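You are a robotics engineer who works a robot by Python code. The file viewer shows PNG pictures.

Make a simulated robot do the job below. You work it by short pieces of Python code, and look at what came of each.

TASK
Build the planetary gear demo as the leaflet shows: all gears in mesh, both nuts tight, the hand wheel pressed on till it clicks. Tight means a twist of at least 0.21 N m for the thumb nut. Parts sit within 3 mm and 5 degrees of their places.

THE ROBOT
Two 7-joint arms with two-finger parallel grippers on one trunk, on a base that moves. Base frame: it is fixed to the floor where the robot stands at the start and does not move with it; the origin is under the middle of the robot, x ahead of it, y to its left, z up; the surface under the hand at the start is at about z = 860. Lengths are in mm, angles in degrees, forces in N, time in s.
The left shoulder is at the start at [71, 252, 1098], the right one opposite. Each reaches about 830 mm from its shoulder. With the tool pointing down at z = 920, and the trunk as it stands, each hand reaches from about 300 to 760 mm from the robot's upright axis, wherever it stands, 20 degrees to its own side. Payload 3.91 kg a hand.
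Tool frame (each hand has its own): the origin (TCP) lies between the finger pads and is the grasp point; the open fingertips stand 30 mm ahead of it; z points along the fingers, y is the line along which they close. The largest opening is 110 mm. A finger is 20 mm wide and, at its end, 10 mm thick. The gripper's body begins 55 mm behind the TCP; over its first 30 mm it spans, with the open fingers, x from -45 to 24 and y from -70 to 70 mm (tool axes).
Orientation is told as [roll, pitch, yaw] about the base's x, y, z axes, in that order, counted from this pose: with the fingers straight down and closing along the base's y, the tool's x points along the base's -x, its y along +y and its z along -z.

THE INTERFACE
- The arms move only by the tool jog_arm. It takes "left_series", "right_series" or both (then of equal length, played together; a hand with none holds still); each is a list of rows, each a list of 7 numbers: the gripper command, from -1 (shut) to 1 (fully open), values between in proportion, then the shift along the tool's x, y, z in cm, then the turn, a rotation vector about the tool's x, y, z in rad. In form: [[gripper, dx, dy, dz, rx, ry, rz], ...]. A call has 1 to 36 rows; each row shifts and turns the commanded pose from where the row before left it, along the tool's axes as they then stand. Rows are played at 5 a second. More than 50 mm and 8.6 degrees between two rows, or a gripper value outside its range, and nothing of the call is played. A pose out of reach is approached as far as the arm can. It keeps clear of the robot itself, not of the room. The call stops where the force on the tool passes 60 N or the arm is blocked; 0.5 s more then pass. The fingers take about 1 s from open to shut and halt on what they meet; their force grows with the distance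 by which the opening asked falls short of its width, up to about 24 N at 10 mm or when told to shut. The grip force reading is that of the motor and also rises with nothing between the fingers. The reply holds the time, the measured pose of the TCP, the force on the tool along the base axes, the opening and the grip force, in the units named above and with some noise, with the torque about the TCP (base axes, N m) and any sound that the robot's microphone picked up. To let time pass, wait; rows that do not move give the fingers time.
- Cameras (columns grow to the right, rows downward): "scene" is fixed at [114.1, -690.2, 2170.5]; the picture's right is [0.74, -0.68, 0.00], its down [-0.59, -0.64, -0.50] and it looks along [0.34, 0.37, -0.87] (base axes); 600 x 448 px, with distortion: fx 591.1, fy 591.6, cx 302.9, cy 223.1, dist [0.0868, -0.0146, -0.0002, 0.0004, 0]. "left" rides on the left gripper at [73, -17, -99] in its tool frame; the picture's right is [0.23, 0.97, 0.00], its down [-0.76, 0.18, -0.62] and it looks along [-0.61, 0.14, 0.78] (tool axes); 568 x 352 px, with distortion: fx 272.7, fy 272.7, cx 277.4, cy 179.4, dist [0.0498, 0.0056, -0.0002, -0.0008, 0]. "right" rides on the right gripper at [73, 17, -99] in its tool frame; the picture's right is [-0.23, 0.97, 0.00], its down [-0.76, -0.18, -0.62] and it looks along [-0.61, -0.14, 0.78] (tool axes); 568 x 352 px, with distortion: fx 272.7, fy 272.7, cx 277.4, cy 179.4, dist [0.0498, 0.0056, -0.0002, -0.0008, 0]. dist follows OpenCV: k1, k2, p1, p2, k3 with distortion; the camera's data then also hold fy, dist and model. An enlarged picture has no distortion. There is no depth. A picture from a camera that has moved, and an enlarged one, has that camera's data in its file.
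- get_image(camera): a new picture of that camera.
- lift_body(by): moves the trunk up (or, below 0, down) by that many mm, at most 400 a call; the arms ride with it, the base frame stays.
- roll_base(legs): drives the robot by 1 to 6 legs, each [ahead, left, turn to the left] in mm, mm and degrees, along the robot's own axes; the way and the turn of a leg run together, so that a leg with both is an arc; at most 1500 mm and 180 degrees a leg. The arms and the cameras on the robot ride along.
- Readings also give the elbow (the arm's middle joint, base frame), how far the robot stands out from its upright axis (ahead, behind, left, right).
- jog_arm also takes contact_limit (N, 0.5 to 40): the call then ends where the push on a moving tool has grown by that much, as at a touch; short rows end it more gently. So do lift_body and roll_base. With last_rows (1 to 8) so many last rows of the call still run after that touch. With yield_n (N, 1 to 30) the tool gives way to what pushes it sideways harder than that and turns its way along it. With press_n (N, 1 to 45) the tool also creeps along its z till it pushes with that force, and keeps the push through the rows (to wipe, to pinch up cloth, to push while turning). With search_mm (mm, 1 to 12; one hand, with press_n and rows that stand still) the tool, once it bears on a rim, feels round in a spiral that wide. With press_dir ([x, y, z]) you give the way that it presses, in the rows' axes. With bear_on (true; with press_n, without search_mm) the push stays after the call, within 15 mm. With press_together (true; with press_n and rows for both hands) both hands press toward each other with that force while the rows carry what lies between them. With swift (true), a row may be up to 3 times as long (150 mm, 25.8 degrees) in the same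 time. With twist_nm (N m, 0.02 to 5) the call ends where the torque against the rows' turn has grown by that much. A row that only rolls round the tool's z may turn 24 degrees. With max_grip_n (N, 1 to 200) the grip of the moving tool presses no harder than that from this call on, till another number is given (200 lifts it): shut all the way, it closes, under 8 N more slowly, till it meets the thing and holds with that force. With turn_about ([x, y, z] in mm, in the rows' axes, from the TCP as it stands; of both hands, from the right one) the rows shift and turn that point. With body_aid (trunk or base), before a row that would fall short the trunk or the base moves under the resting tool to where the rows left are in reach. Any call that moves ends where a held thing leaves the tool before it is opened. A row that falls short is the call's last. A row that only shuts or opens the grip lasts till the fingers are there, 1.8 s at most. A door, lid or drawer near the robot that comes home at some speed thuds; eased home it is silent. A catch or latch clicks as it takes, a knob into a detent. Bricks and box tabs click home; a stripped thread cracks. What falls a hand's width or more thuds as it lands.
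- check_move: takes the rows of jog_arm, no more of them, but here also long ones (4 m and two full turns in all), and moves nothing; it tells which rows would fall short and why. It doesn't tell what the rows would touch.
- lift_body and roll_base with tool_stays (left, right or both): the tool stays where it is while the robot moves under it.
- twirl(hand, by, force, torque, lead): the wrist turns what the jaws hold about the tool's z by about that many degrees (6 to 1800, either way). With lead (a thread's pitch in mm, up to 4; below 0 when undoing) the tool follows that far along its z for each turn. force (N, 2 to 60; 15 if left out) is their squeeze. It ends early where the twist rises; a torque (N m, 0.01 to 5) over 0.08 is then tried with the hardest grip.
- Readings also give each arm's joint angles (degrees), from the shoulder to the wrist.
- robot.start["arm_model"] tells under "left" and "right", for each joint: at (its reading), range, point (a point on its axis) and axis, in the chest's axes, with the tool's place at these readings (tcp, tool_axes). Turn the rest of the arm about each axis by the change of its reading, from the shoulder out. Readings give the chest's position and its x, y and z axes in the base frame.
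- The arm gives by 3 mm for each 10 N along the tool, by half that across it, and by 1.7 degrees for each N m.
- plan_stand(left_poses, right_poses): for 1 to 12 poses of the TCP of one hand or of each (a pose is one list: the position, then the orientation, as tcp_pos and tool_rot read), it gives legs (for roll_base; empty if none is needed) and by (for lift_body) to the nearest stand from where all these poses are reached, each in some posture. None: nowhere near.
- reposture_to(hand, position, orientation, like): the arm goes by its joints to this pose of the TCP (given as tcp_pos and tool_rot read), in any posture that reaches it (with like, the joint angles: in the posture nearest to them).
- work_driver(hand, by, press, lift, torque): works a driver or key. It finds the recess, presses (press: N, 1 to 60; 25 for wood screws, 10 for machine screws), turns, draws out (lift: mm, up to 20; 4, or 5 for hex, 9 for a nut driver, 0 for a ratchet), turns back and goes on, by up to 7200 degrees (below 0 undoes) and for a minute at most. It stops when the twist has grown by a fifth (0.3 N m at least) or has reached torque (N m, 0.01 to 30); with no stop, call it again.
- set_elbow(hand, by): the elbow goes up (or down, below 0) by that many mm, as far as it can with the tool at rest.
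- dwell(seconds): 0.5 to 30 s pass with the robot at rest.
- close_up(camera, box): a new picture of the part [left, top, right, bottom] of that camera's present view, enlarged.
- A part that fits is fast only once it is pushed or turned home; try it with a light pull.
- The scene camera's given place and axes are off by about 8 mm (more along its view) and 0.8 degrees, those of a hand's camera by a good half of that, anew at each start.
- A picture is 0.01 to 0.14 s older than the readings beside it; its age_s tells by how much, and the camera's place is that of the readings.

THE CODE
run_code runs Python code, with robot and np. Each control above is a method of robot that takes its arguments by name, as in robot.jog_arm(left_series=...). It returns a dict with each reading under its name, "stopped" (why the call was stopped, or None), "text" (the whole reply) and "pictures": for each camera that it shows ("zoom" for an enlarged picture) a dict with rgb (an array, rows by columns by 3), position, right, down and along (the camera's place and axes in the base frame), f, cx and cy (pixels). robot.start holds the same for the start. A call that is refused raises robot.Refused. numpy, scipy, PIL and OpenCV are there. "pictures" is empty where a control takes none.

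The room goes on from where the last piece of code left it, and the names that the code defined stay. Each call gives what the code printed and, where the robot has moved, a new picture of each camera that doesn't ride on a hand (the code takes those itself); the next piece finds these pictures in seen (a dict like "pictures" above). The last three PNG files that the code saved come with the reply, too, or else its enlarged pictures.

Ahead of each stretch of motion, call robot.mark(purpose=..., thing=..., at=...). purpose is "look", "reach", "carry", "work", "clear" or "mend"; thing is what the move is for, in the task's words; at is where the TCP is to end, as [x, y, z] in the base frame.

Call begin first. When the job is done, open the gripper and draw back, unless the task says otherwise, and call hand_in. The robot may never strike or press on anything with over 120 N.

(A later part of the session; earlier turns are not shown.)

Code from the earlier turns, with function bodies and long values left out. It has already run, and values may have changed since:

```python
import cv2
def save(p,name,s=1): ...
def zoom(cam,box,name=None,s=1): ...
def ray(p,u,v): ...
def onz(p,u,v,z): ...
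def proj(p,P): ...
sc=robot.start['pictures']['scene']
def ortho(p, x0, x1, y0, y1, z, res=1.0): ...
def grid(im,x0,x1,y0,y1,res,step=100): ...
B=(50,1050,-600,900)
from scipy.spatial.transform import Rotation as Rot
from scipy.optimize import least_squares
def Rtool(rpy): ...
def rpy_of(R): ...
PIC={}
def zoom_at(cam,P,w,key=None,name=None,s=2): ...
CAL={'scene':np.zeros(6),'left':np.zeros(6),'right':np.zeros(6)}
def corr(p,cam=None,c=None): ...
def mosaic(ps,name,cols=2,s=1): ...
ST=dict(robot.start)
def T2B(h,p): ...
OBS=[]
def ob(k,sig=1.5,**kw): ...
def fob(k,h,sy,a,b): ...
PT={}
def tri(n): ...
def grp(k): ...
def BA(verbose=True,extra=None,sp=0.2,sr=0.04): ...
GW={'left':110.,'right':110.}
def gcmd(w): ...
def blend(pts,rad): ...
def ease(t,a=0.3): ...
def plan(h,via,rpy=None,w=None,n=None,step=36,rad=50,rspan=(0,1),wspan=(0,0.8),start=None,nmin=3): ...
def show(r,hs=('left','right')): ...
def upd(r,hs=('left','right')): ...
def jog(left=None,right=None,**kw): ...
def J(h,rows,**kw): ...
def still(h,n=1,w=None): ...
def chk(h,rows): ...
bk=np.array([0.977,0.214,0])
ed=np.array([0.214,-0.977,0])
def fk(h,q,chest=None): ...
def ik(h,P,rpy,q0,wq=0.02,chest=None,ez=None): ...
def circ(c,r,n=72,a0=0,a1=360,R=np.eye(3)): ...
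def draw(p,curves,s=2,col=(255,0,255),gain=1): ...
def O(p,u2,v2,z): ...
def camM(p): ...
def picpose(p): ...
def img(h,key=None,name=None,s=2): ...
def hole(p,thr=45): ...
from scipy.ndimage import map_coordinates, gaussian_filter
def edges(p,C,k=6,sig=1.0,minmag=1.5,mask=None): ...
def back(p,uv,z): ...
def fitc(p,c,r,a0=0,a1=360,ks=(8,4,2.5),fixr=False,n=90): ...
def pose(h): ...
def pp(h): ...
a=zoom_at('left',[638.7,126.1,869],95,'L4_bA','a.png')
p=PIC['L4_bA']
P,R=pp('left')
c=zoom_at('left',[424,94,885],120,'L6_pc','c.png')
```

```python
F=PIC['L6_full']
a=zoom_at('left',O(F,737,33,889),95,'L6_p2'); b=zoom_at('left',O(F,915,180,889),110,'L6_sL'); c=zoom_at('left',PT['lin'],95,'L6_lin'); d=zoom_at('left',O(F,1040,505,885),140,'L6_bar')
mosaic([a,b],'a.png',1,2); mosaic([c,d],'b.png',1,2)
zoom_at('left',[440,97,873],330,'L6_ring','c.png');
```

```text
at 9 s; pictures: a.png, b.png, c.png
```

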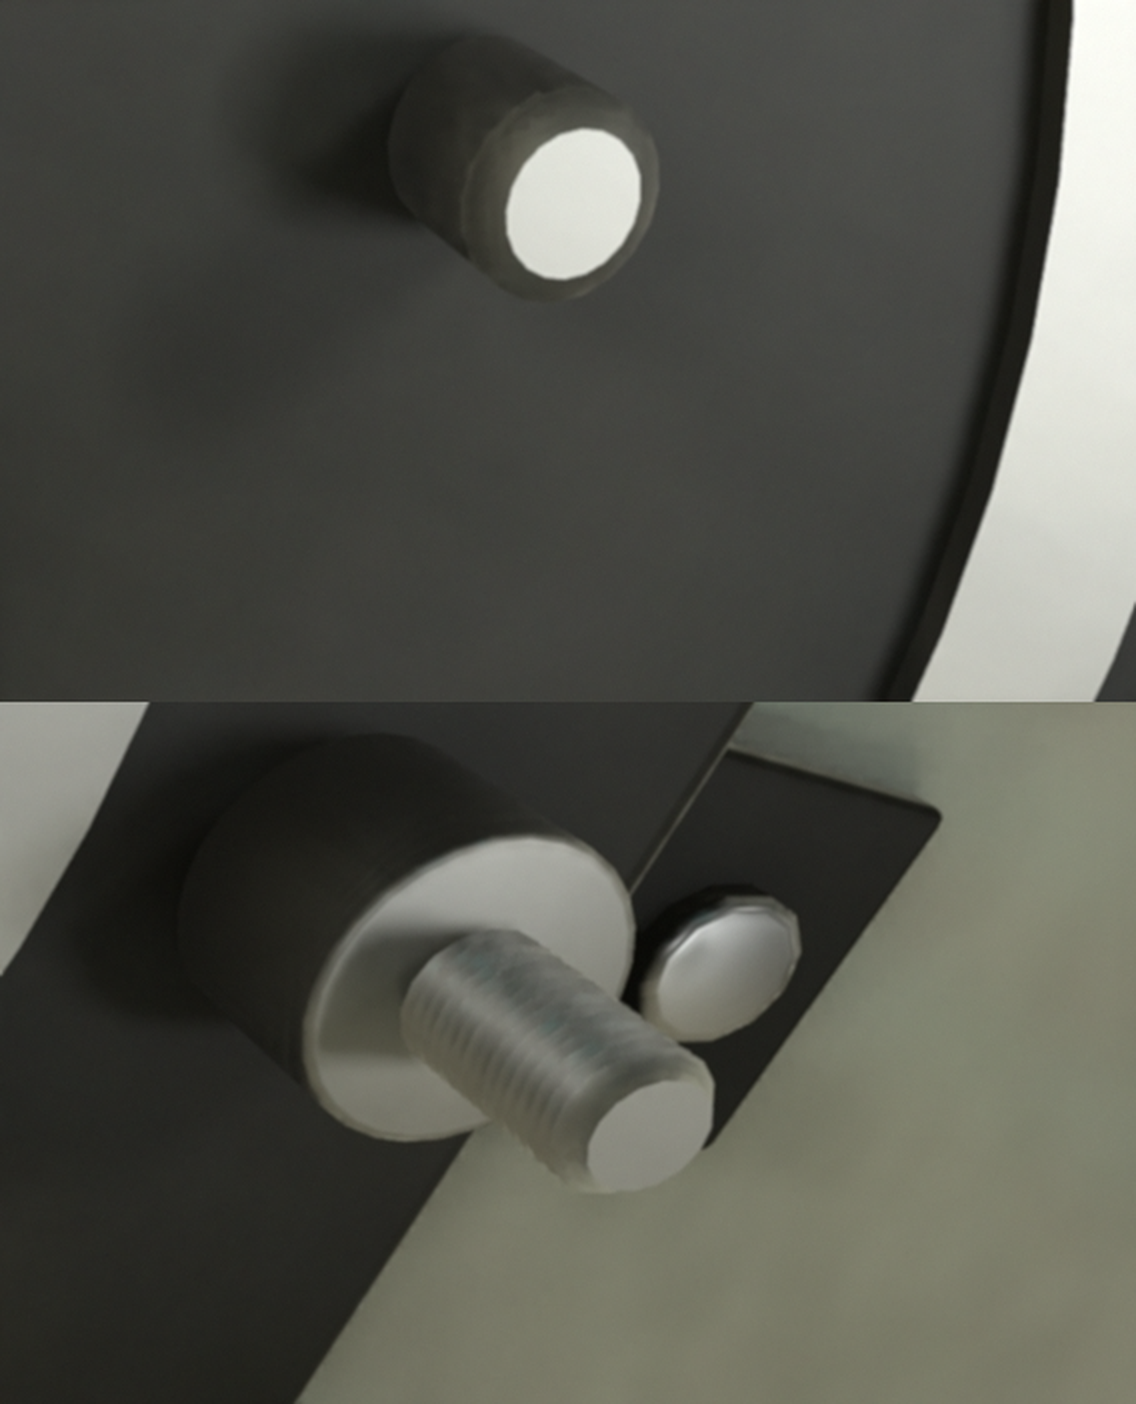

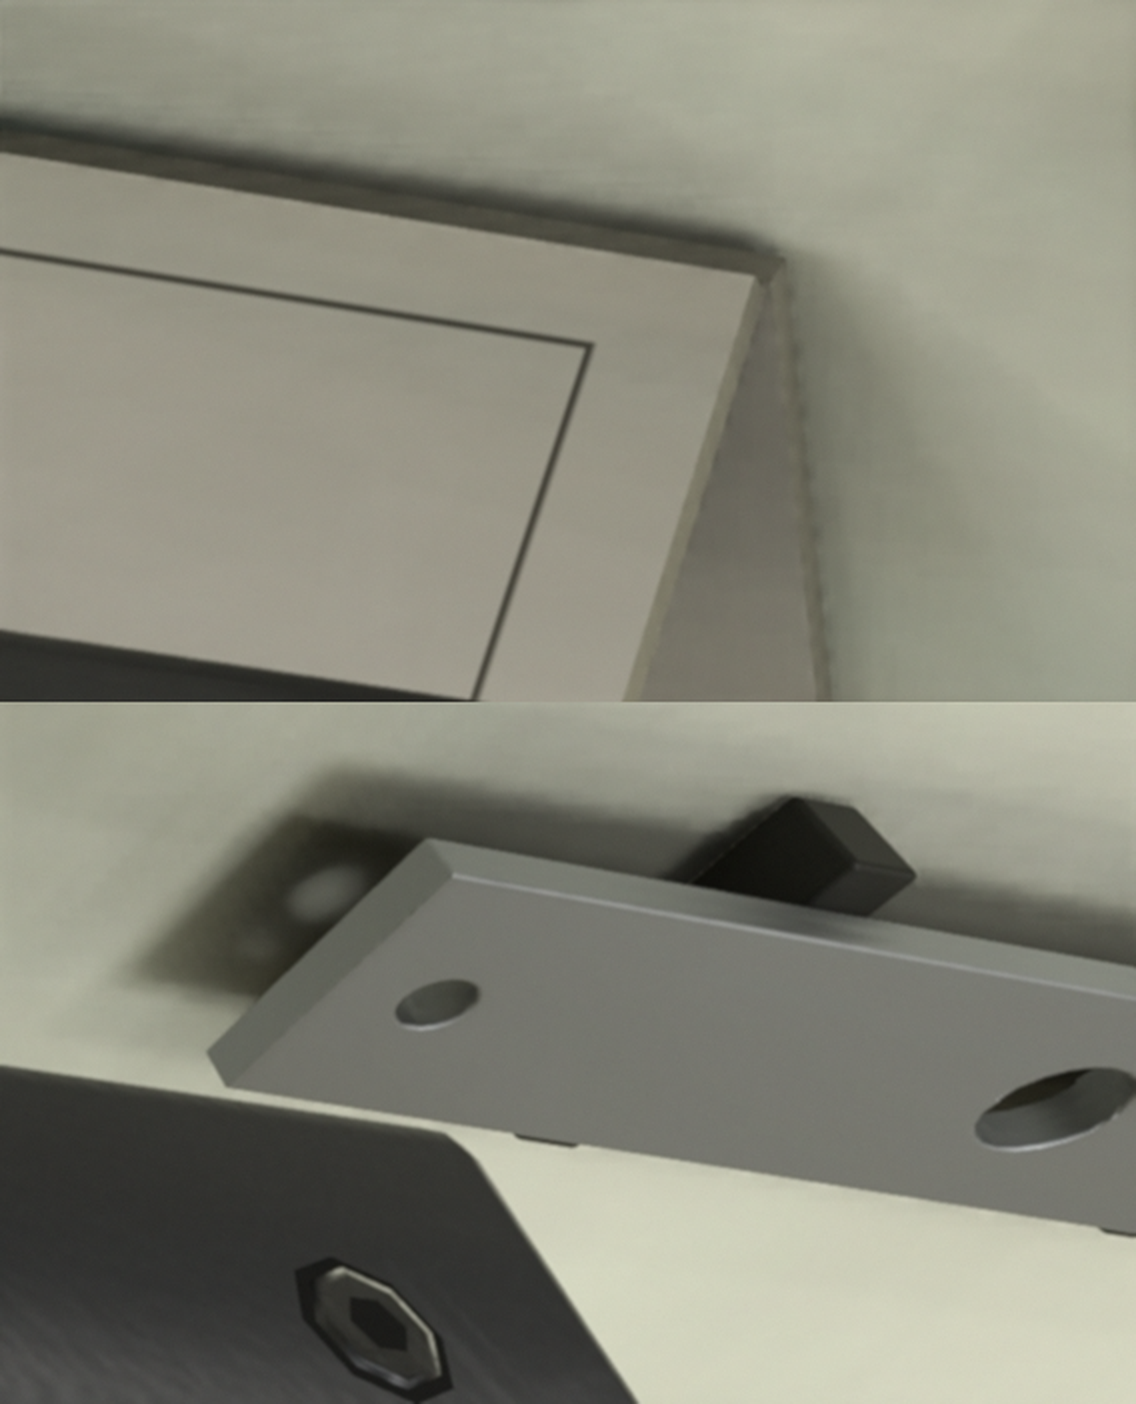

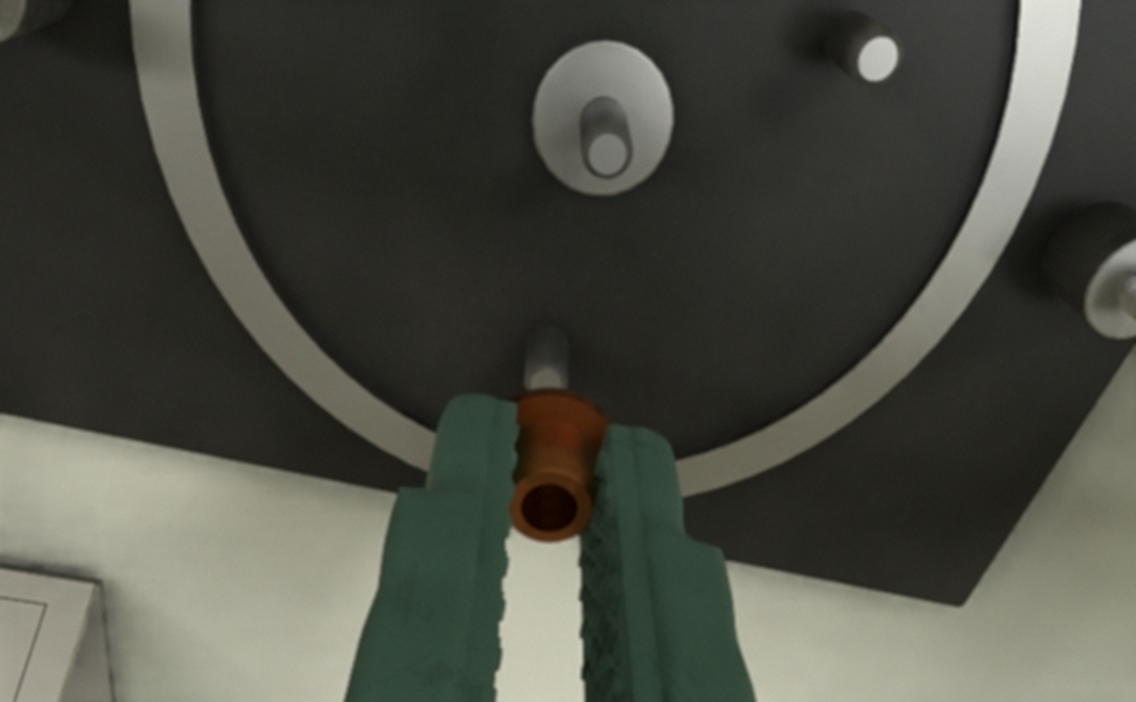

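```python
def obc(k,n,uv2,z,r,sig=1.0,**kw):
    p=PIC[k]; c0=O(p,*uv2,z) if len(uv2)==2 else uv2
    c,rr_,e,m=fitc(p,c0,r,**kw); u,v=proj(corr(p),c)[0]
    OBS[:]=[o for o in OBS if not(o[0]==k and o[1]==n)]
    OBS.append((k,n,u,v,sig/2)); print(k,n,c,'r %.2f e %.3f n %d'%(rr_,e,m),'uv2 %.1f %.1f'%(2*u+.5,2*v+.5)); return c
OBS[:]=[o for o in OBS if o[1] not in ('cFL','cFR','bAf')]
for n,uv in dict(p1=(551,621),p2=(855,186),p3=(347,167),pc=(589,346)).items(): obc('L0_base',n,uv,889+6*(n=='pc'),2.8,ks=(3,2.5,2))
obc('L0_base','wash',(573,311),874,12,ks=(4,3))
obc('L6_p2','p2',(573,203),889,2.8); obc('L6_pc','pc',(602,405),895,2.8,ks=(4,3)); obc('L6_pc','wash',(589,315),874,12,2,ks=(6,3))
obc('L6_bA','p1',(557,255),889,2.8,2,a0=110,a1=280,ks=(4,3))
obc('L6_sL','sL',(651,434),908,3,2,a0=120,a1=360,ks=(4,3)); obc('L6_sL','shL',(468,290),889,10,3,a0=90,a1=350,ks=(6,3))
ob('L0_base2',2,sL=(991,232),shL=(965,210))
ob('L6_lin',1.5,lin=(591,345),leafL=(754,276)); ob('L6_bar',2,h1=(438,302),hc=(1057,407)); ob('L0_bar',2,h1=(258,330),hc=(736,343))
def extra(P):
    r=[]; c=P['pc'][:2]
    r+=list((P['wash'][:2]-c)/.03)+list(((P['p1']+P['p2']+P['p3'])[:2]/3-c)/.03)
    d=[np.linalg.norm(P[n][:2]-c) for n in ('p1','p2','p3')]; r+=[(d[0]-d[1])/.03,(d[0]-d[2])/.03]
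    r+=list((P['sL']-P['shL'])[:2]/.03)+list((P['sR']-P['shR'])[:2]/.03)+list(((P['sL']+P['sR'])[:2]/2-c)/.03)
    for a_,b_ in (('sL','sR'),('shL','shR'),('bA','bB'),('leafL','leafR'),('h1','hc')): r.append((P[a_][2]-P[b_][2])/.05)
    return r
D=BA(True,extra,0.7,0.15); print(D)
print([np.linalg.norm((PT[n]-PT['pc'])[:2]) for n in ('p1','sL')],np.linalg.norm(PT['h1']-PT['hc']))
```

```text
L0_base p1 [465.54 102.69 889.  ] r 2.89 e 0.043 n 90 uv2 551.5 621.7
L0_base p2 [397.   125.94 889.  ] r 2.87 e 0.022 n 90 uv2 855.4 186.1
L0_base p3 [411.11  54.93 889.  ] r 2.85 e 0.005 n 90 uv2 347.3 166.8
L0_base pc [424.48  94.41 895.  ] r 2.80 e 0.012 n 90 uv2 588.2 346.2
L0_base wash [424.47  94.48 874.  ] r 11.79 e 0.018 n 90 uv2 572.3 311.9
L6_p2 p2 [396.23 127.28 889.  ] r 2.81 e 0.006 n 90 uv2 572.7 204.6
L6_pc pc [423.79  95.87 895.  ] r 2.80 e 0.005 n 90 uv2 601.9 405.9
L6_pc wash [423.85  95.97 874.  ] r 11.72 e 0.032 n 90 uv2 588.5 317.4
L6_bA p1 [464.43 104.19 889.  ] r 2.72 e 0.050 n 90 uv2 557.8 249.9
L6_sL sL [405.34 190.32 908.  ] r 3.07 e 0.018 n 83 uv2 649.6 433.9
L6_sL shL [405.54 189.52 889.  ] r 10.12 e 0.056 n 20 uv2 465.1 296.2
L0_bA bA(-1.3,1.1)
L0_bar h1(-0.3,-0.5) hc(0.7,-0.4)
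L0_base p1(-0.1,-0.6) p2(-0.2,-0.1) p3(0.2,-0.3) pc(0.5,0.1) wash(0.1,0.5)
L0_base2 leafL(-0.3,0.6) scrR(-0.7,1.1) sR(0.8,-0.5) shR(-1.4,-0.1) lin(1.7,-1.3) sL(0.8,-0.1) shL(-0.8,1.2)
L1_c2 leafL(-1.3,2.9) lin(1.5,-2.8)
L6_bA p1(-1.6,3.2)
L6_bar h1(0.2,0.5) hc(-0.6,0.0)
L6_lin lin(0.0,0.8) leafL(-0.0,-1.2)
L6_p2 p2(-0.4,-0.2)
L6_pc pc(0.5,-0.2) wash(0.7,-0.2)
L6_sL sL(-1.0,0.6) shL(3.6,-2.8)
R0_base bA(1.5,-2.9) scrR(0.1,-0.6) leafL(2.7,-3.2) sR(3.9,-1.2) shR(-2.6,-2.0) lin(-4.3,5.7)
R0_parts bB(1.1,-0.8) n1(0.0,0.1) pl1(0.0,0.1) sunT(0.3,0.2) leafR(1.0,-0.3)
S0_base bA(1.1,-0.2) p1(0.5,-0.3) p2(0.8,-0.1) p3(0.9,-0.1) pc(-0.4,0.4) wash(2.0,0.2) leafL(-2.2,-4.0) lin(-1.5,-0.1)
S0_parts bB(0.8,0.7) n1(-0.0,0.1) pl1(-0.0,0.1) sunT(0.0,0.4) leafR(0.6,0.7)
S1_bA lin(-3.0,-0.1)
left_f-1 [ 0.38 -0.4 ]; left_f-1 [0.11 1.57]; left_f1 [-0.86  0.19]; left_f1 [ 0.28 -1.84]; right_f-1 [-0.33 -0.4 ]; right_f-1 [-0.09 -0.4 ]; right_f1 [ 0.44 -0.31]; right_f1 [0.02 1.48]; 
cost 79.21145969808295 99 F [ 9.62  0.25 29.91]
scene [ 7.21 20.64 16.64 -0.06  0.63 -0.15] +- [6.69 6.69 5.32 0.26 0.26 0.15]
left [ 2.34  1.64 -0.5  -0.43  0.24  0.26] +- [0.56 0.68 1.3  0.19 0.18 0.11]
right [0.21 0.76 3.31 0.04 0.18 0.2 ] +- [0.6  0.75 1.27 0.23 0.2  0.11]
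bA [548.87  91.98 879.18] +- [1.22 0.72 2.02]
bB [ 573.23 -429.63  879.19] +- [2.03 1.65 2.02]
h1 [515.21 352.36 877.52] +- [1.48 2.18 2.54]
hc [496.78 445.63 877.52] +- [1.51 2.73 2.54]
leafL [571.24  28.62 864.62] +- [1.24 0.66 1.9 ]
leafR [ 660.13 -378.32  864.62] +- [2.26 1.62 1.9 ]
lin [575.02  21.03 872.43] +- [1.21 0.65 1.83]
n1 [ 465.23 -357.01  877.21] +- [1.73 1.29 2.59]
p1 [464.73 103.09 889.62] +- [0.9  0.63 1.75]
p2 [396.29 126.4  889.63] +- [0.81 0.69 1.75]
p3 [410.34  55.42 889.62] +- [0.81 0.59 1.75]
pc [423.78  94.96 895.67] +- [0.83 0.62 1.76]
pl1 [ 490.02 -449.77  876.56] +- [1.86 1.75 2.32]
sL [405.5  187.93 910.29] +- [0.86 0.85 1.64]
sR [442.06   1.99 910.28] +- [0.88 0.59 1.64]
scrR [448.76 -29.25 866.43] +- [0.98 0.74 1.86]
shL [405.51 187.93 890.44] +- [0.86 0.85 1.7 ]
shR [442.06   1.99 890.44] +- [0.88 0.59 1.7 ]
sunT [ 576.77 -338.83  903.02] +- [2.03 1.23 2.26]
wash [423.77  94.96 874.77] +- [0.83 0.62 1.85]
{'L0': array([ 0.37,  0.14, -0.24, -0.06,  0.11,  0.02]), 'L1': array([ 0.33, -0.04,  0.3 , -0.02,  0.05,  0.03]), 'L6': array([-0.61,  0.11, -0.33,  0.01, -0.13,  0.03]), 'R0': array([-0.04, -0.16,  0.22,  0.02,  0.02, -0.02])}
[np.float64(41.756602825423805), np.float64(94.74794209719671)] 95.07383781989448
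at 9 s; pictures: none, as the robot has not moved
```

```python
def extra2(P): return extra(P)+[(np.linalg.norm((P['p1']-P['pc'])[:2])-42)/.08]
D=BA(False,extra2,0.7,0.15)
def corr(p,cam=None,c=None):
    cam=cam or p['cam']
    if c is None: c=CAL[cam]+p.get('d',0)
    M=camM(p); M2=M@cv2.Rodrigues(np.radians(c[3:6]))[0]
    q=dict(p); q['position']=np.array(p['position'])+M@c[:3]; q['right'],q['down'],q['along']=M2.T
    return q
for k,p in PIC.items():
    if grp(k) in D: p['d']=D[grp(k)]
C0=PT['wash'].copy()
for k in ('L6_ring','L0_base','S0_base'):
    for r0 in (66.5,75.5):
        print(k,fitc(PIC[k],C0,r0,-110,110,ks=(5,3,2),n=200) if k!='S0_base' else fitc(PIC[k],C0,r0,0,360,ks=(5,3,2),n=200))
P,R=pose('left'); p=PIC['L6_bA']
for dz in (17,18,19):
    z=P[2]-dz; print(dz,fitc(p,O(p,565,588,z),4.17),fitc(p,O(p,565,588,z)-[0,0,14.5],10.9,160,230,fixr=True))
```

```text
cost 80.64576606940524 100 F [ 9.61  0.2  29.91]
scene [ 7.32 19.96 13.34 -0.1   0.66 -0.19] +- [6.7  6.69 4.57 0.26 0.26 0.14]
left [ 2.3   1.65 -0.35 -0.42  0.25  0.26] +- [0.56 0.68 1.29 0.19 0.18 0.11]
right [0.33 0.68 3.42 0.02 0.14 0.19] +- [0.59 0.75 1.27 0.23 0.2  0.11]
bA [549.6   92.2  877.96] +- [1.07 0.7  1.74]
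bB [ 574.34 -430.76  877.96] +- [1.81 1.36 1.74]
h1 [515.69 353.38 876.54] +- [1.43 2.01 2.4 ]
hc [497.2  446.96 876.54] +- [1.47 2.5  2.4 ]
leafL [571.93  28.61 863.55] +- [1.11 0.66 1.68]
leafR [ 661.38 -379.3   863.55] +- [2.01 1.4  1.69]
lin [575.72  20.99 871.4 ] +- [1.06 0.65 1.62]
n1 [ 466.02 -357.88  875.72] +- [1.6  1.07 2.27]
p1 [465.2  103.36 888.4 ] +- [0.81 0.59 1.42]
p2 [396.42 126.78 888.4 ] +- [0.8  0.62 1.42]
p3 [410.55  55.45 888.4 ] +- [0.8  0.59 1.42]
pc [424.05  95.18 894.48] +- [0.8  0.59 1.46]
pl1 [ 490.88 -450.99  875.24] +- [1.71 1.43 2.04]
sL [405.67 188.45 909.37] +- [0.85 0.73 1.45]
sR [442.43   1.91 909.37] +- [0.83 0.58 1.45]
scrR [449.07 -29.46 865.6 ] +- [0.95 0.72 1.73]
shL [405.67 188.45 889.45] +- [0.85 0.73 1.49]
shR [442.43   1.91 889.45] +- [0.83 0.59 1.49]
sunT [ 577.87 -339.61  901.8 ] +- [1.81 1.04 2.02]
wash [424.04  95.18 873.48] +- [0.8  0.59 1.5 ]
L6_ring (array([423.94,  95.1 , 873.48]), np.float64(67.66175329018891), np.float64(0.018309272874603266), 138)
L6_ring (array([423.99,  95.17, 873.48]), np.float64(77.01529114927696), np.float64(0.026555965657621527), 134)
L0_base (array([423.99,  95.24, 873.48]), np.float64(67.73694809727061), np.float64(0.01938067734066351), 147)
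L0_base (array([424.04,  95.27, 873.48]), np.float64(77.04804344956572), np.float64(0.022801887404980903), 124)
S0_base (array([423.8 ,  95.88, 873.48]), np.float64(67.79627446380599), np.float64(0.1917407842267096), 200)
S0_base (array([423.8 ,  95.69, 873.48]), np.float64(76.878391992481), np.float64(0.17228270574221938), 167)
17 (array([462.15, 103.04, 934.46]), np.float64(4.136660995065583), np.float64(0.008021297720214537), 90) (array([462.48, 103.13, 919.96]), 10.9, np.float64(0.012352762348136537), 90)
18 (array([462.75, 103.3 , 933.46]), np.float64(4.172236135232155), np.float64(0.008090298680126562), 90) (array([462.92, 103.34, 918.96]), 10.9, np.float64(0.012537055747733561), 90)
19 (array([463.34, 103.56, 932.46]), np.float64(4.2078112692814065), np.float64(0.008159274059027055), 90) (array([463.37, 103.55, 917.96]), 10.9, np.float64(0.012285537419988835), 90)
at 9 s; pictures: none, as the robot has not moved
```

```python
def tpose(p):
    # TCP pose consistent with picture's own correction d
    h=p['cam']; P,R=picpose(p); q0=corr(p,c=CAL[h]); q1=corr(p)
    M0,M1=camM(q0),camM(q1); dR=M1@M0.T
    return q1['position']+dR@(P-q0['position']),dR@R
def model(which):
    M={'ri':(PT['wash'],67.7,240),'ro':(PT['wash'],77.03,240),'wash':(PT['wash'],11.8,50)}
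    for n in ('p1','p2','p3','pc'): M[n]=(PT[n],2.85,24)
    for n in ('sL','sR'): M[n]=(PT[n],3.05,24)
    for n in ('shL','shR'): M[n]=(PT[n],9.9,40)
    M.update(XM)
    return {n:M[n] for n in which}
XM={}
def grey(p,e,sat=0.22):
    if len(e)==0: return e
    g=p['rgb'].astype(np.float32); g=gaussian_filter(g,(1,1,0)); s=(g.max(2)-g.min(2))/(g.max(2)+25); s=cv2.dilate(s,np.ones((7,7)))
    return e[s[e[:,1].round().astype(int),e[:,0].round().astype(int)]<sat]
def locate(ps,which,ks=(9,5,3,2),name=None):
    if isinstance(ps,dict): ps=[ps]
    M=model(which); d=ps[0].get('d',np.zeros(6))
    for k in ks:
        E=[]
        for p in ps:
            p['d']=d
            for n,(c,r,m) in M.items():
                sc_=np.linalg.norm(c-p['position'])/p['f']
                if r/sc_<k: continue
                e=edges(p,circ(c,r,m),k,minmag=2.5)
                if n not in XM: e=grey(p,e)
                if len(e)>3: E.append((p,n,c,r,e))
        def f(x,rep=False):
            res=[]
            for p,n,c,r,e in E:
                p['d']=x; v=(np.linalg.norm((back(p,e,c[2])-c)[:,:2],axis=1)-r)
                if rep: print('%s:%d/%.2f'%(n,len(v),np.median(abs(v))),end=' ')
                v=v/(0.05*k); res.append(np.sign(v)*np.sqrt(np.log1p(v*v))*0.6)
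            return np.concatenate(res+[x/[1.5,1.5,1.5,.12,.12,.12]])
        d=least_squares(f,d,x_scale=[1,1,1,.1,.1,.1]).x
    f(d,True)
    for p in ps: p['d']=d
    P,R=tpose(ps[0]); print('\n d',d,'true pose',P,rpy_of(R))
    if name: mosaic([draw(p,[circ(c,r,m//2) for c,r,m in M.values()]) for p in ps],name,1)
    return P,R
def inhand(p,X): P,R=tpose(p); return R.T@(np.array(X)-P)
def tcp_for(held,X,rpy): return np.array(X,float)-Rtool(rpy)@held
p=PIC['L6_bA']; top=inhand(p,[462.75,103.3,933.46]); fl=inhand(p,[462.92,103.34,918.96]); print(top,fl)
HB=top+(fl-top)*17.5/14.5; print(HB)
T=locate(PIC['L6_ring'],['ri','ro','wash','pc','p2'])
rpy=[0.2,0.2,12]
tg=tcp_for(HB,PT['p1']+[0,0,3],rpy); print(tg)
r=J('left',plan('left',[tg],rpy,start=T,n=4)); pp('left')
a=zoom_at('left',[445,99,873],400,'L7_ring')
T=locate(a,['ri','ro','wash','pc','p2'],name='a.png')
print('offset',T[0]+T[1]@HB-PT['p1'])
zoom_at('scene',PT['p1'],100,'S7_p1','b.png');
```

```text
[ 0.22 -0.09 18.  ] [ 0.14 -0.12 32.5 ]
[ 0.13 -0.12 35.5 ]
ri:111/0.03 ro:109/0.03 wash:50/0.03 pc:24/0.05 p2:24/0.04 
 d [-0.27  0.39  0.12  0.09 -0.13 -0.12] true pose [462.96 103.74 951.49] [-0.   -0.33 12.1 ]
[465.45 103.41 926.9 ]
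left [465.2, 101.7, 925.6] [-0.3, 0.2, 11.8] F [-0.1, 0.1, 0.0] T [0.01, 0.02, -0.02] w 12.5 g 23.6 q [127.0, 30.7, -95.6, 108.7, 95.4, -85.9, 89.4]
  t 10.2 stopped: None {"left joints allow a turn about the tool's z of": [260.0, -80.0]}
left campose [467.26 104.   924.7 ] [-0.15  0.2  11.94]
ri:113/0.05 ro:113/0.05 wash:50/0.03 pc:24/0.06 p2:24/0.05 
 d [ 0.2  -0.71 -1.76 -0.02 -0.02 -0.2 ] true pose [465.75 103.45 925.67] [-0.29  0.14 12.08]
offset [ 0.4  -0.25  1.77]
at 10 s; pictures: scene, a.png, b.png
```

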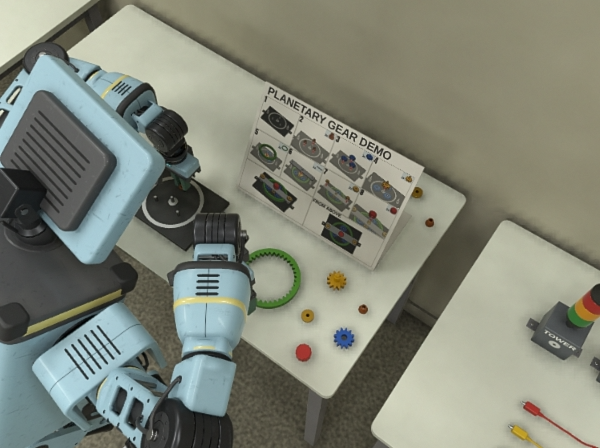

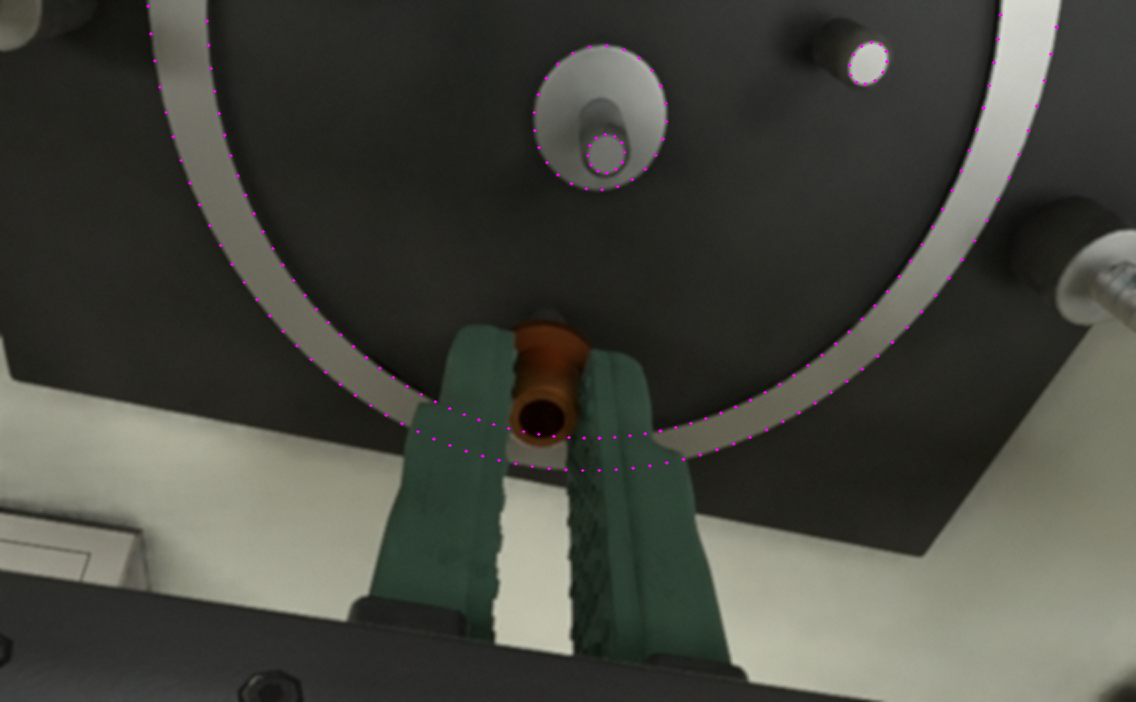

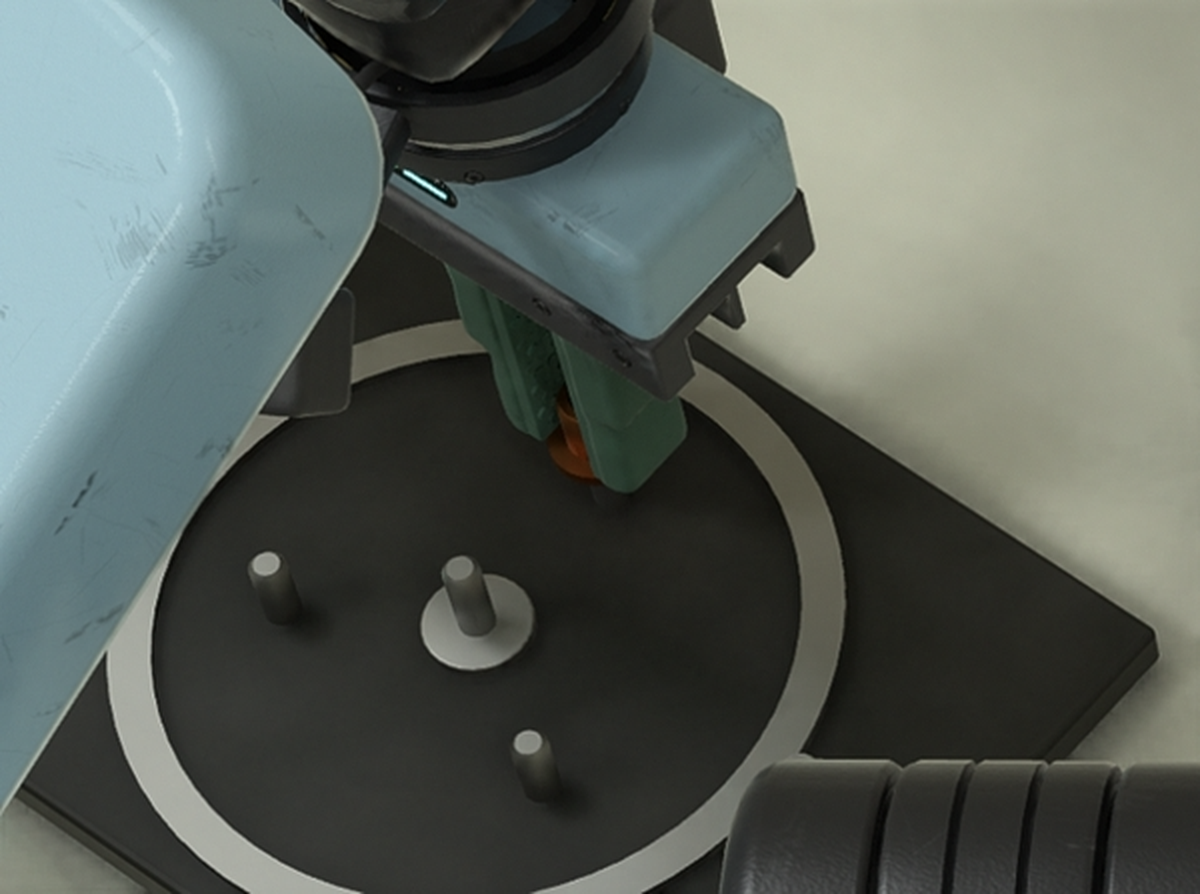

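```python
def rel(h,steps,R,w=None):
    # steps: list of (dx,dy,dz[,dyaw]) in base axes
    rows=[]
    for s in steps:
        dy=s[3] if len(s)>3 else 0
        R2=Rot.from_euler('z',dy,degrees=True).as_matrix()@R
        rows.append([gcmd(GW[h] if w is None else w)]+list(map(float,R.T@np.array(s[:3],float)/10))+list(map(float,Rot.from_matrix(R.T@R2).as_rotvec()))); R=R2
    return rows
r=J('left',rel('left',[(-.4,.25,-2),(0,0,-4),(0,0,-5),(0,0,-5),(0,0,-3),(0,0,-1.5)],T[1]),contact_limit=8)
a=zoom_at('left',[445,99,873],440,'L8_ring')
T=locate(a,['ri','ro','wash','pc','p2'],name='a.png')
print('offset',T[0]+T[1]@HB-PT['p1'])
b=zoom_at('left',PT['p1']-[0,0,8],110,'L8_b','b.png')
```

```text
left [465.4, 102.5, 906.6] [-0.3, 0.1, 11.8] F [-0.4, -1.1, 3.9] T [0.04, 0.01, 0.03] w 12.5 g 23.9 q [125.2, 30.7, -96.6, 108.9, 93.2, -84.6, 89.8]
  t 11.6 stopped: None {"left joints allow a turn about the tool's z of": [260.0, -80.0]}
ri:117/0.06 ro:118/0.05 wash:50/0.03 pc:24/0.06 p2:24/0.04 
 d [ 0.59 -0.55 -0.54  0.09 -0.08 -0.13] true pose [465.04 103.57 907.29] [-0.26  0.09 12.12]
offset [ -0.29  -0.11 -16.61]
at 12 s; pictures: scene, a.png, b.png
```

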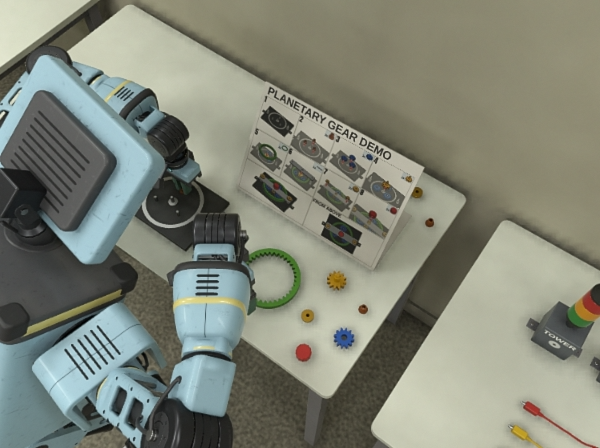

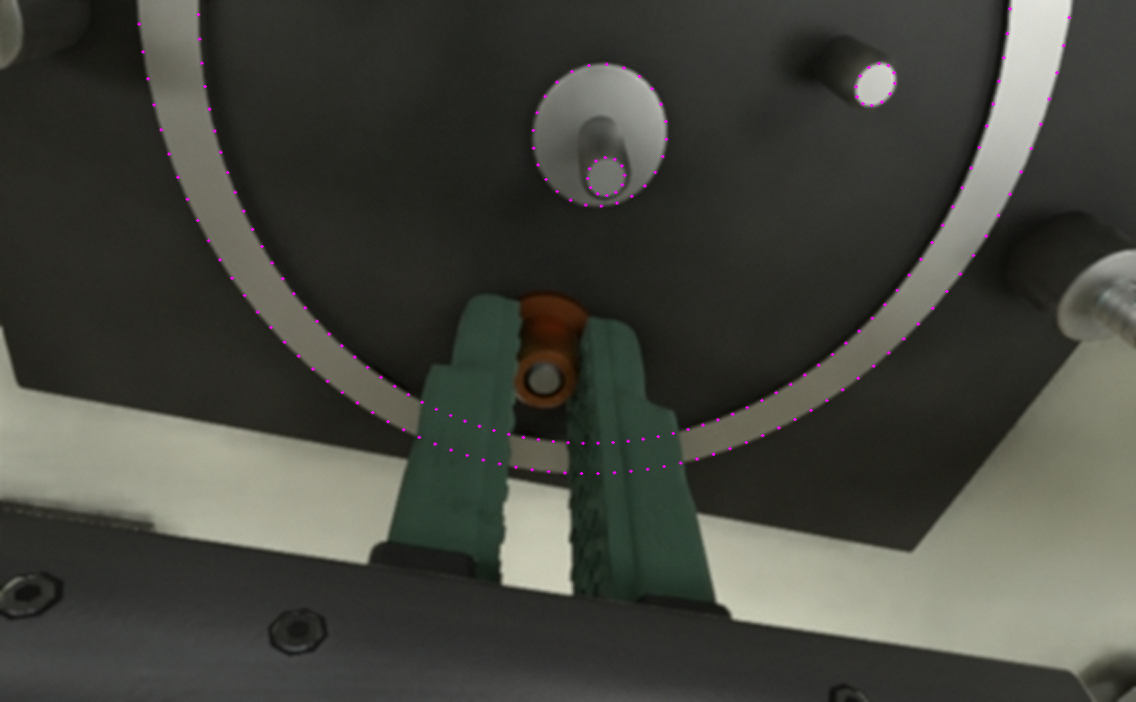

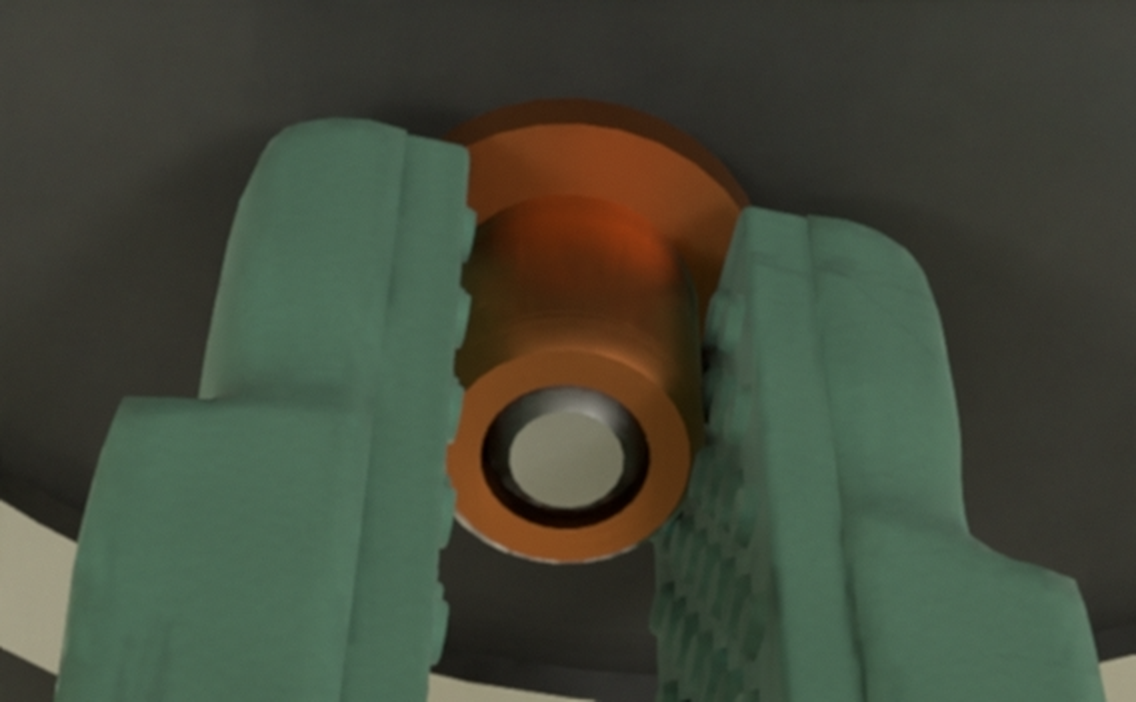

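```python
for tg,yaw in (([340,330,1090],90),([340,330,1120],90)):
    rows=plan('left',[T[0]+[0,0,90],tg],yaw,start=T,rspan=(.15,1)); print(robot.check_move(left_series=rows)['text'])
robot.mark(purpose="clear",thing="first bush",at=[340,330,1090])
GW['left']=28
rows=still('left',2)+plan('left',[T[0]+[0,0,90],[340,330,1090]],90,w=44,wspan=(.2,.8),start=T,rspan=(.15,1))
if 'every row' in robot.check_move(left_series=rows)['text']:
    r=J('left',rows)
    p=img('left','L9_full','a.png')
    save(grid(ortho(corr(p),*B,860,1.25),*B,1.25),'b.png')
else: GW['left']=0
```

```text
every row is in reach
every row is in reach
left [341.4, 327.1, 1090.3] [0.0, -0.1, 89.6] F [-0.1, 0.0, -0.4] T [-0.02, 0.04, 0.0] w 42.9 g 0.1 q [151.0, 73.1, -86.9, 128.2, 118.6, -109.6, 149.9]
  t 15.9 stopped: None {"left joints allow a turn about the tool's z of": [320.0, -20.0]}
at 16 s; pictures: scene, a.png, b.png
```

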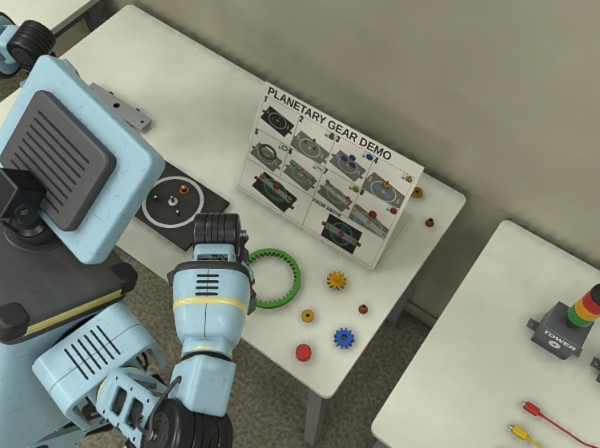

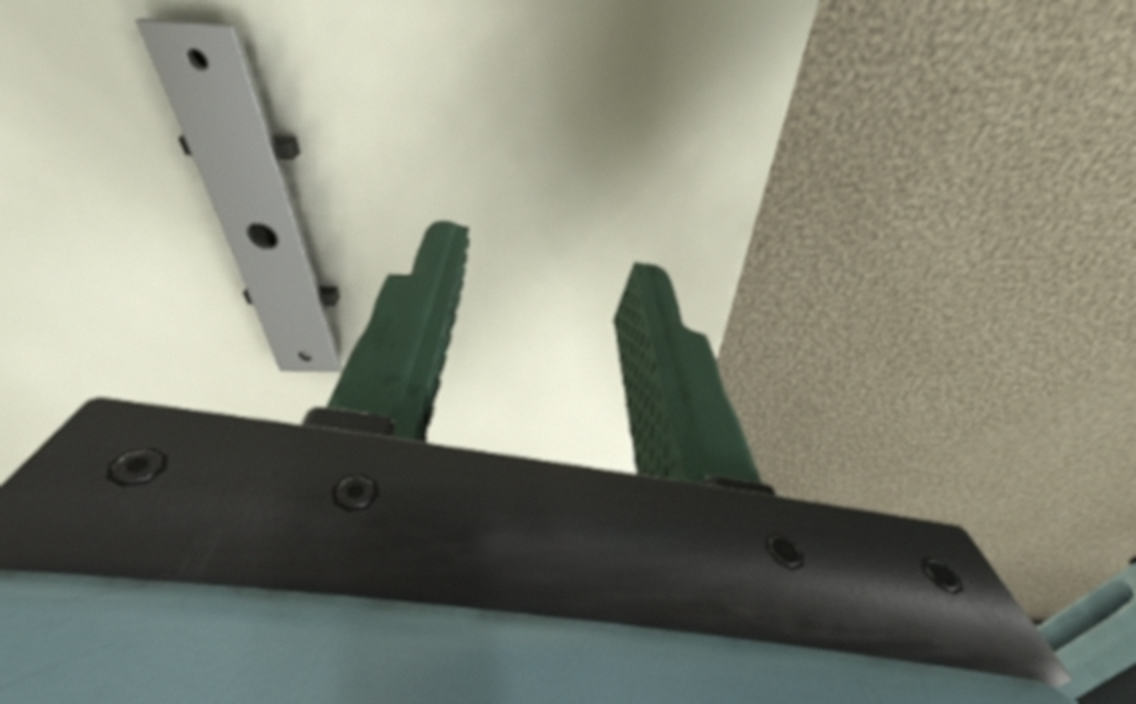

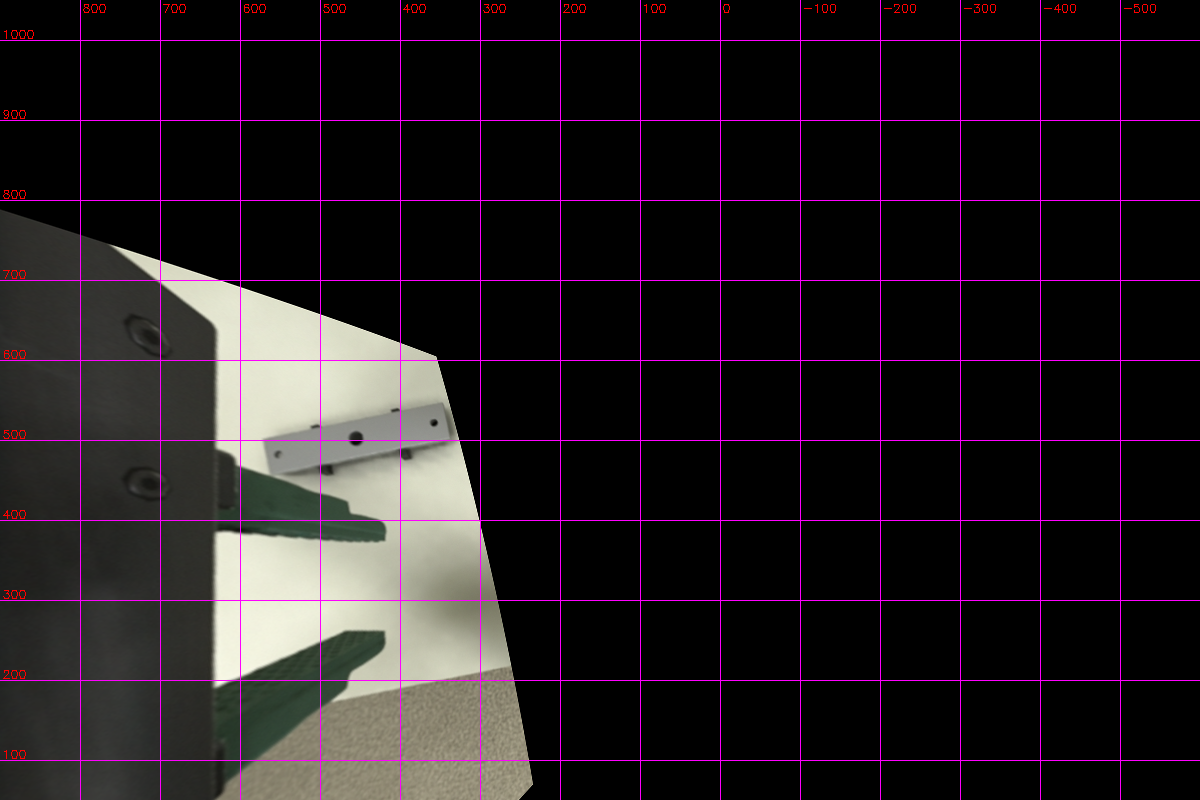

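```python
zoom_at('left',PT['h1'],95,'L9_h1'); zoom_at('left',PT['hc'],95,'L9_hc'); zoom_at('left',2*PT['hc']-PT['h1'],95,'L9_h2')
S=corr(sc); Z=corr(PIC['S0_back'])
bC=onz(Z,344,243.5,877); n2=onz(Z,289,128,875); print(bC,n2)
def sl(P): d=np.array(P)-PT['leafR']; return np.array([d@bk,d@ed])
def SL(s,l,z): P=PT['leafR']+s*bk+l*ed; P[2]=z; return P
print('s,l',sl(bC),sl(n2),'table corners',[sl(onz(S,u,v,859)) for u,v in ((131,4),(468,198),(328,400))],'robot',sl([0,0,0]))
print('wall foot',[sl(onz(S,u,v,0)) for u,v in ((405,311),(432,328))],'next table',[sl(onz(S,u,v,859)) for u,v in ((503,218),(370,431))])
for poses in ([[*bC[:2],894,0,0,12]],[[*n2[:2],894,0,0,12]],[[*bC[:2],894,0,0,12],[410,55,905,0,0,45]],[[*(bC[:2]-[14,3]),884,0,-40,12]],[[*n2[:2],894,0,0,12],[410,55,905,0,0,45]]):
    r=robot.plan_stand(right_poses=[list(map(float,p)) for p in poses]); print(r['text'])
zoom('scene',[0,180,360,448],'a.png',2); zoom('scene',[280,230,520,448],'b.png',2); zoom('scene',[0,0,300,224],'c.png',2);
```

```text
[ 863.07 -381.73  877.  ] [ 902.64 -301.84  875.  ]
s,l [196.53  45.53] [252.29 -24.05] table corners [array([  351.35, -1103.84]), array([320.72,  89.63]), array([-312.74,   78.19])] robot [-565.   -512.11]
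wall foot [array([333.18,  55.21]), array([332.79, 172.45])] next table [array([317.29, 188.31]), array([-314.46,  184.  ])]
legs: [[225.0, -150.0, 0.0], [0.0, 0.0, 15.0]]
by: 0.0
legs: [[225.0, -150.0, 0.0], [0.0, 0.0, 15.0]]
by: 0.0
legs: [[150.0, -150.0, 0.0], [0.0, 0.0, 30.0]]
by: 0.0
legs: [[150.0, -150.0, 0.0]]
by: 0.0
legs: [[150.0, -75.0, 0.0], [0.0, 0.0, 30.0]]
by: 0.0
at 16 s; pictures: scene, a.png, b.png, c.png
```

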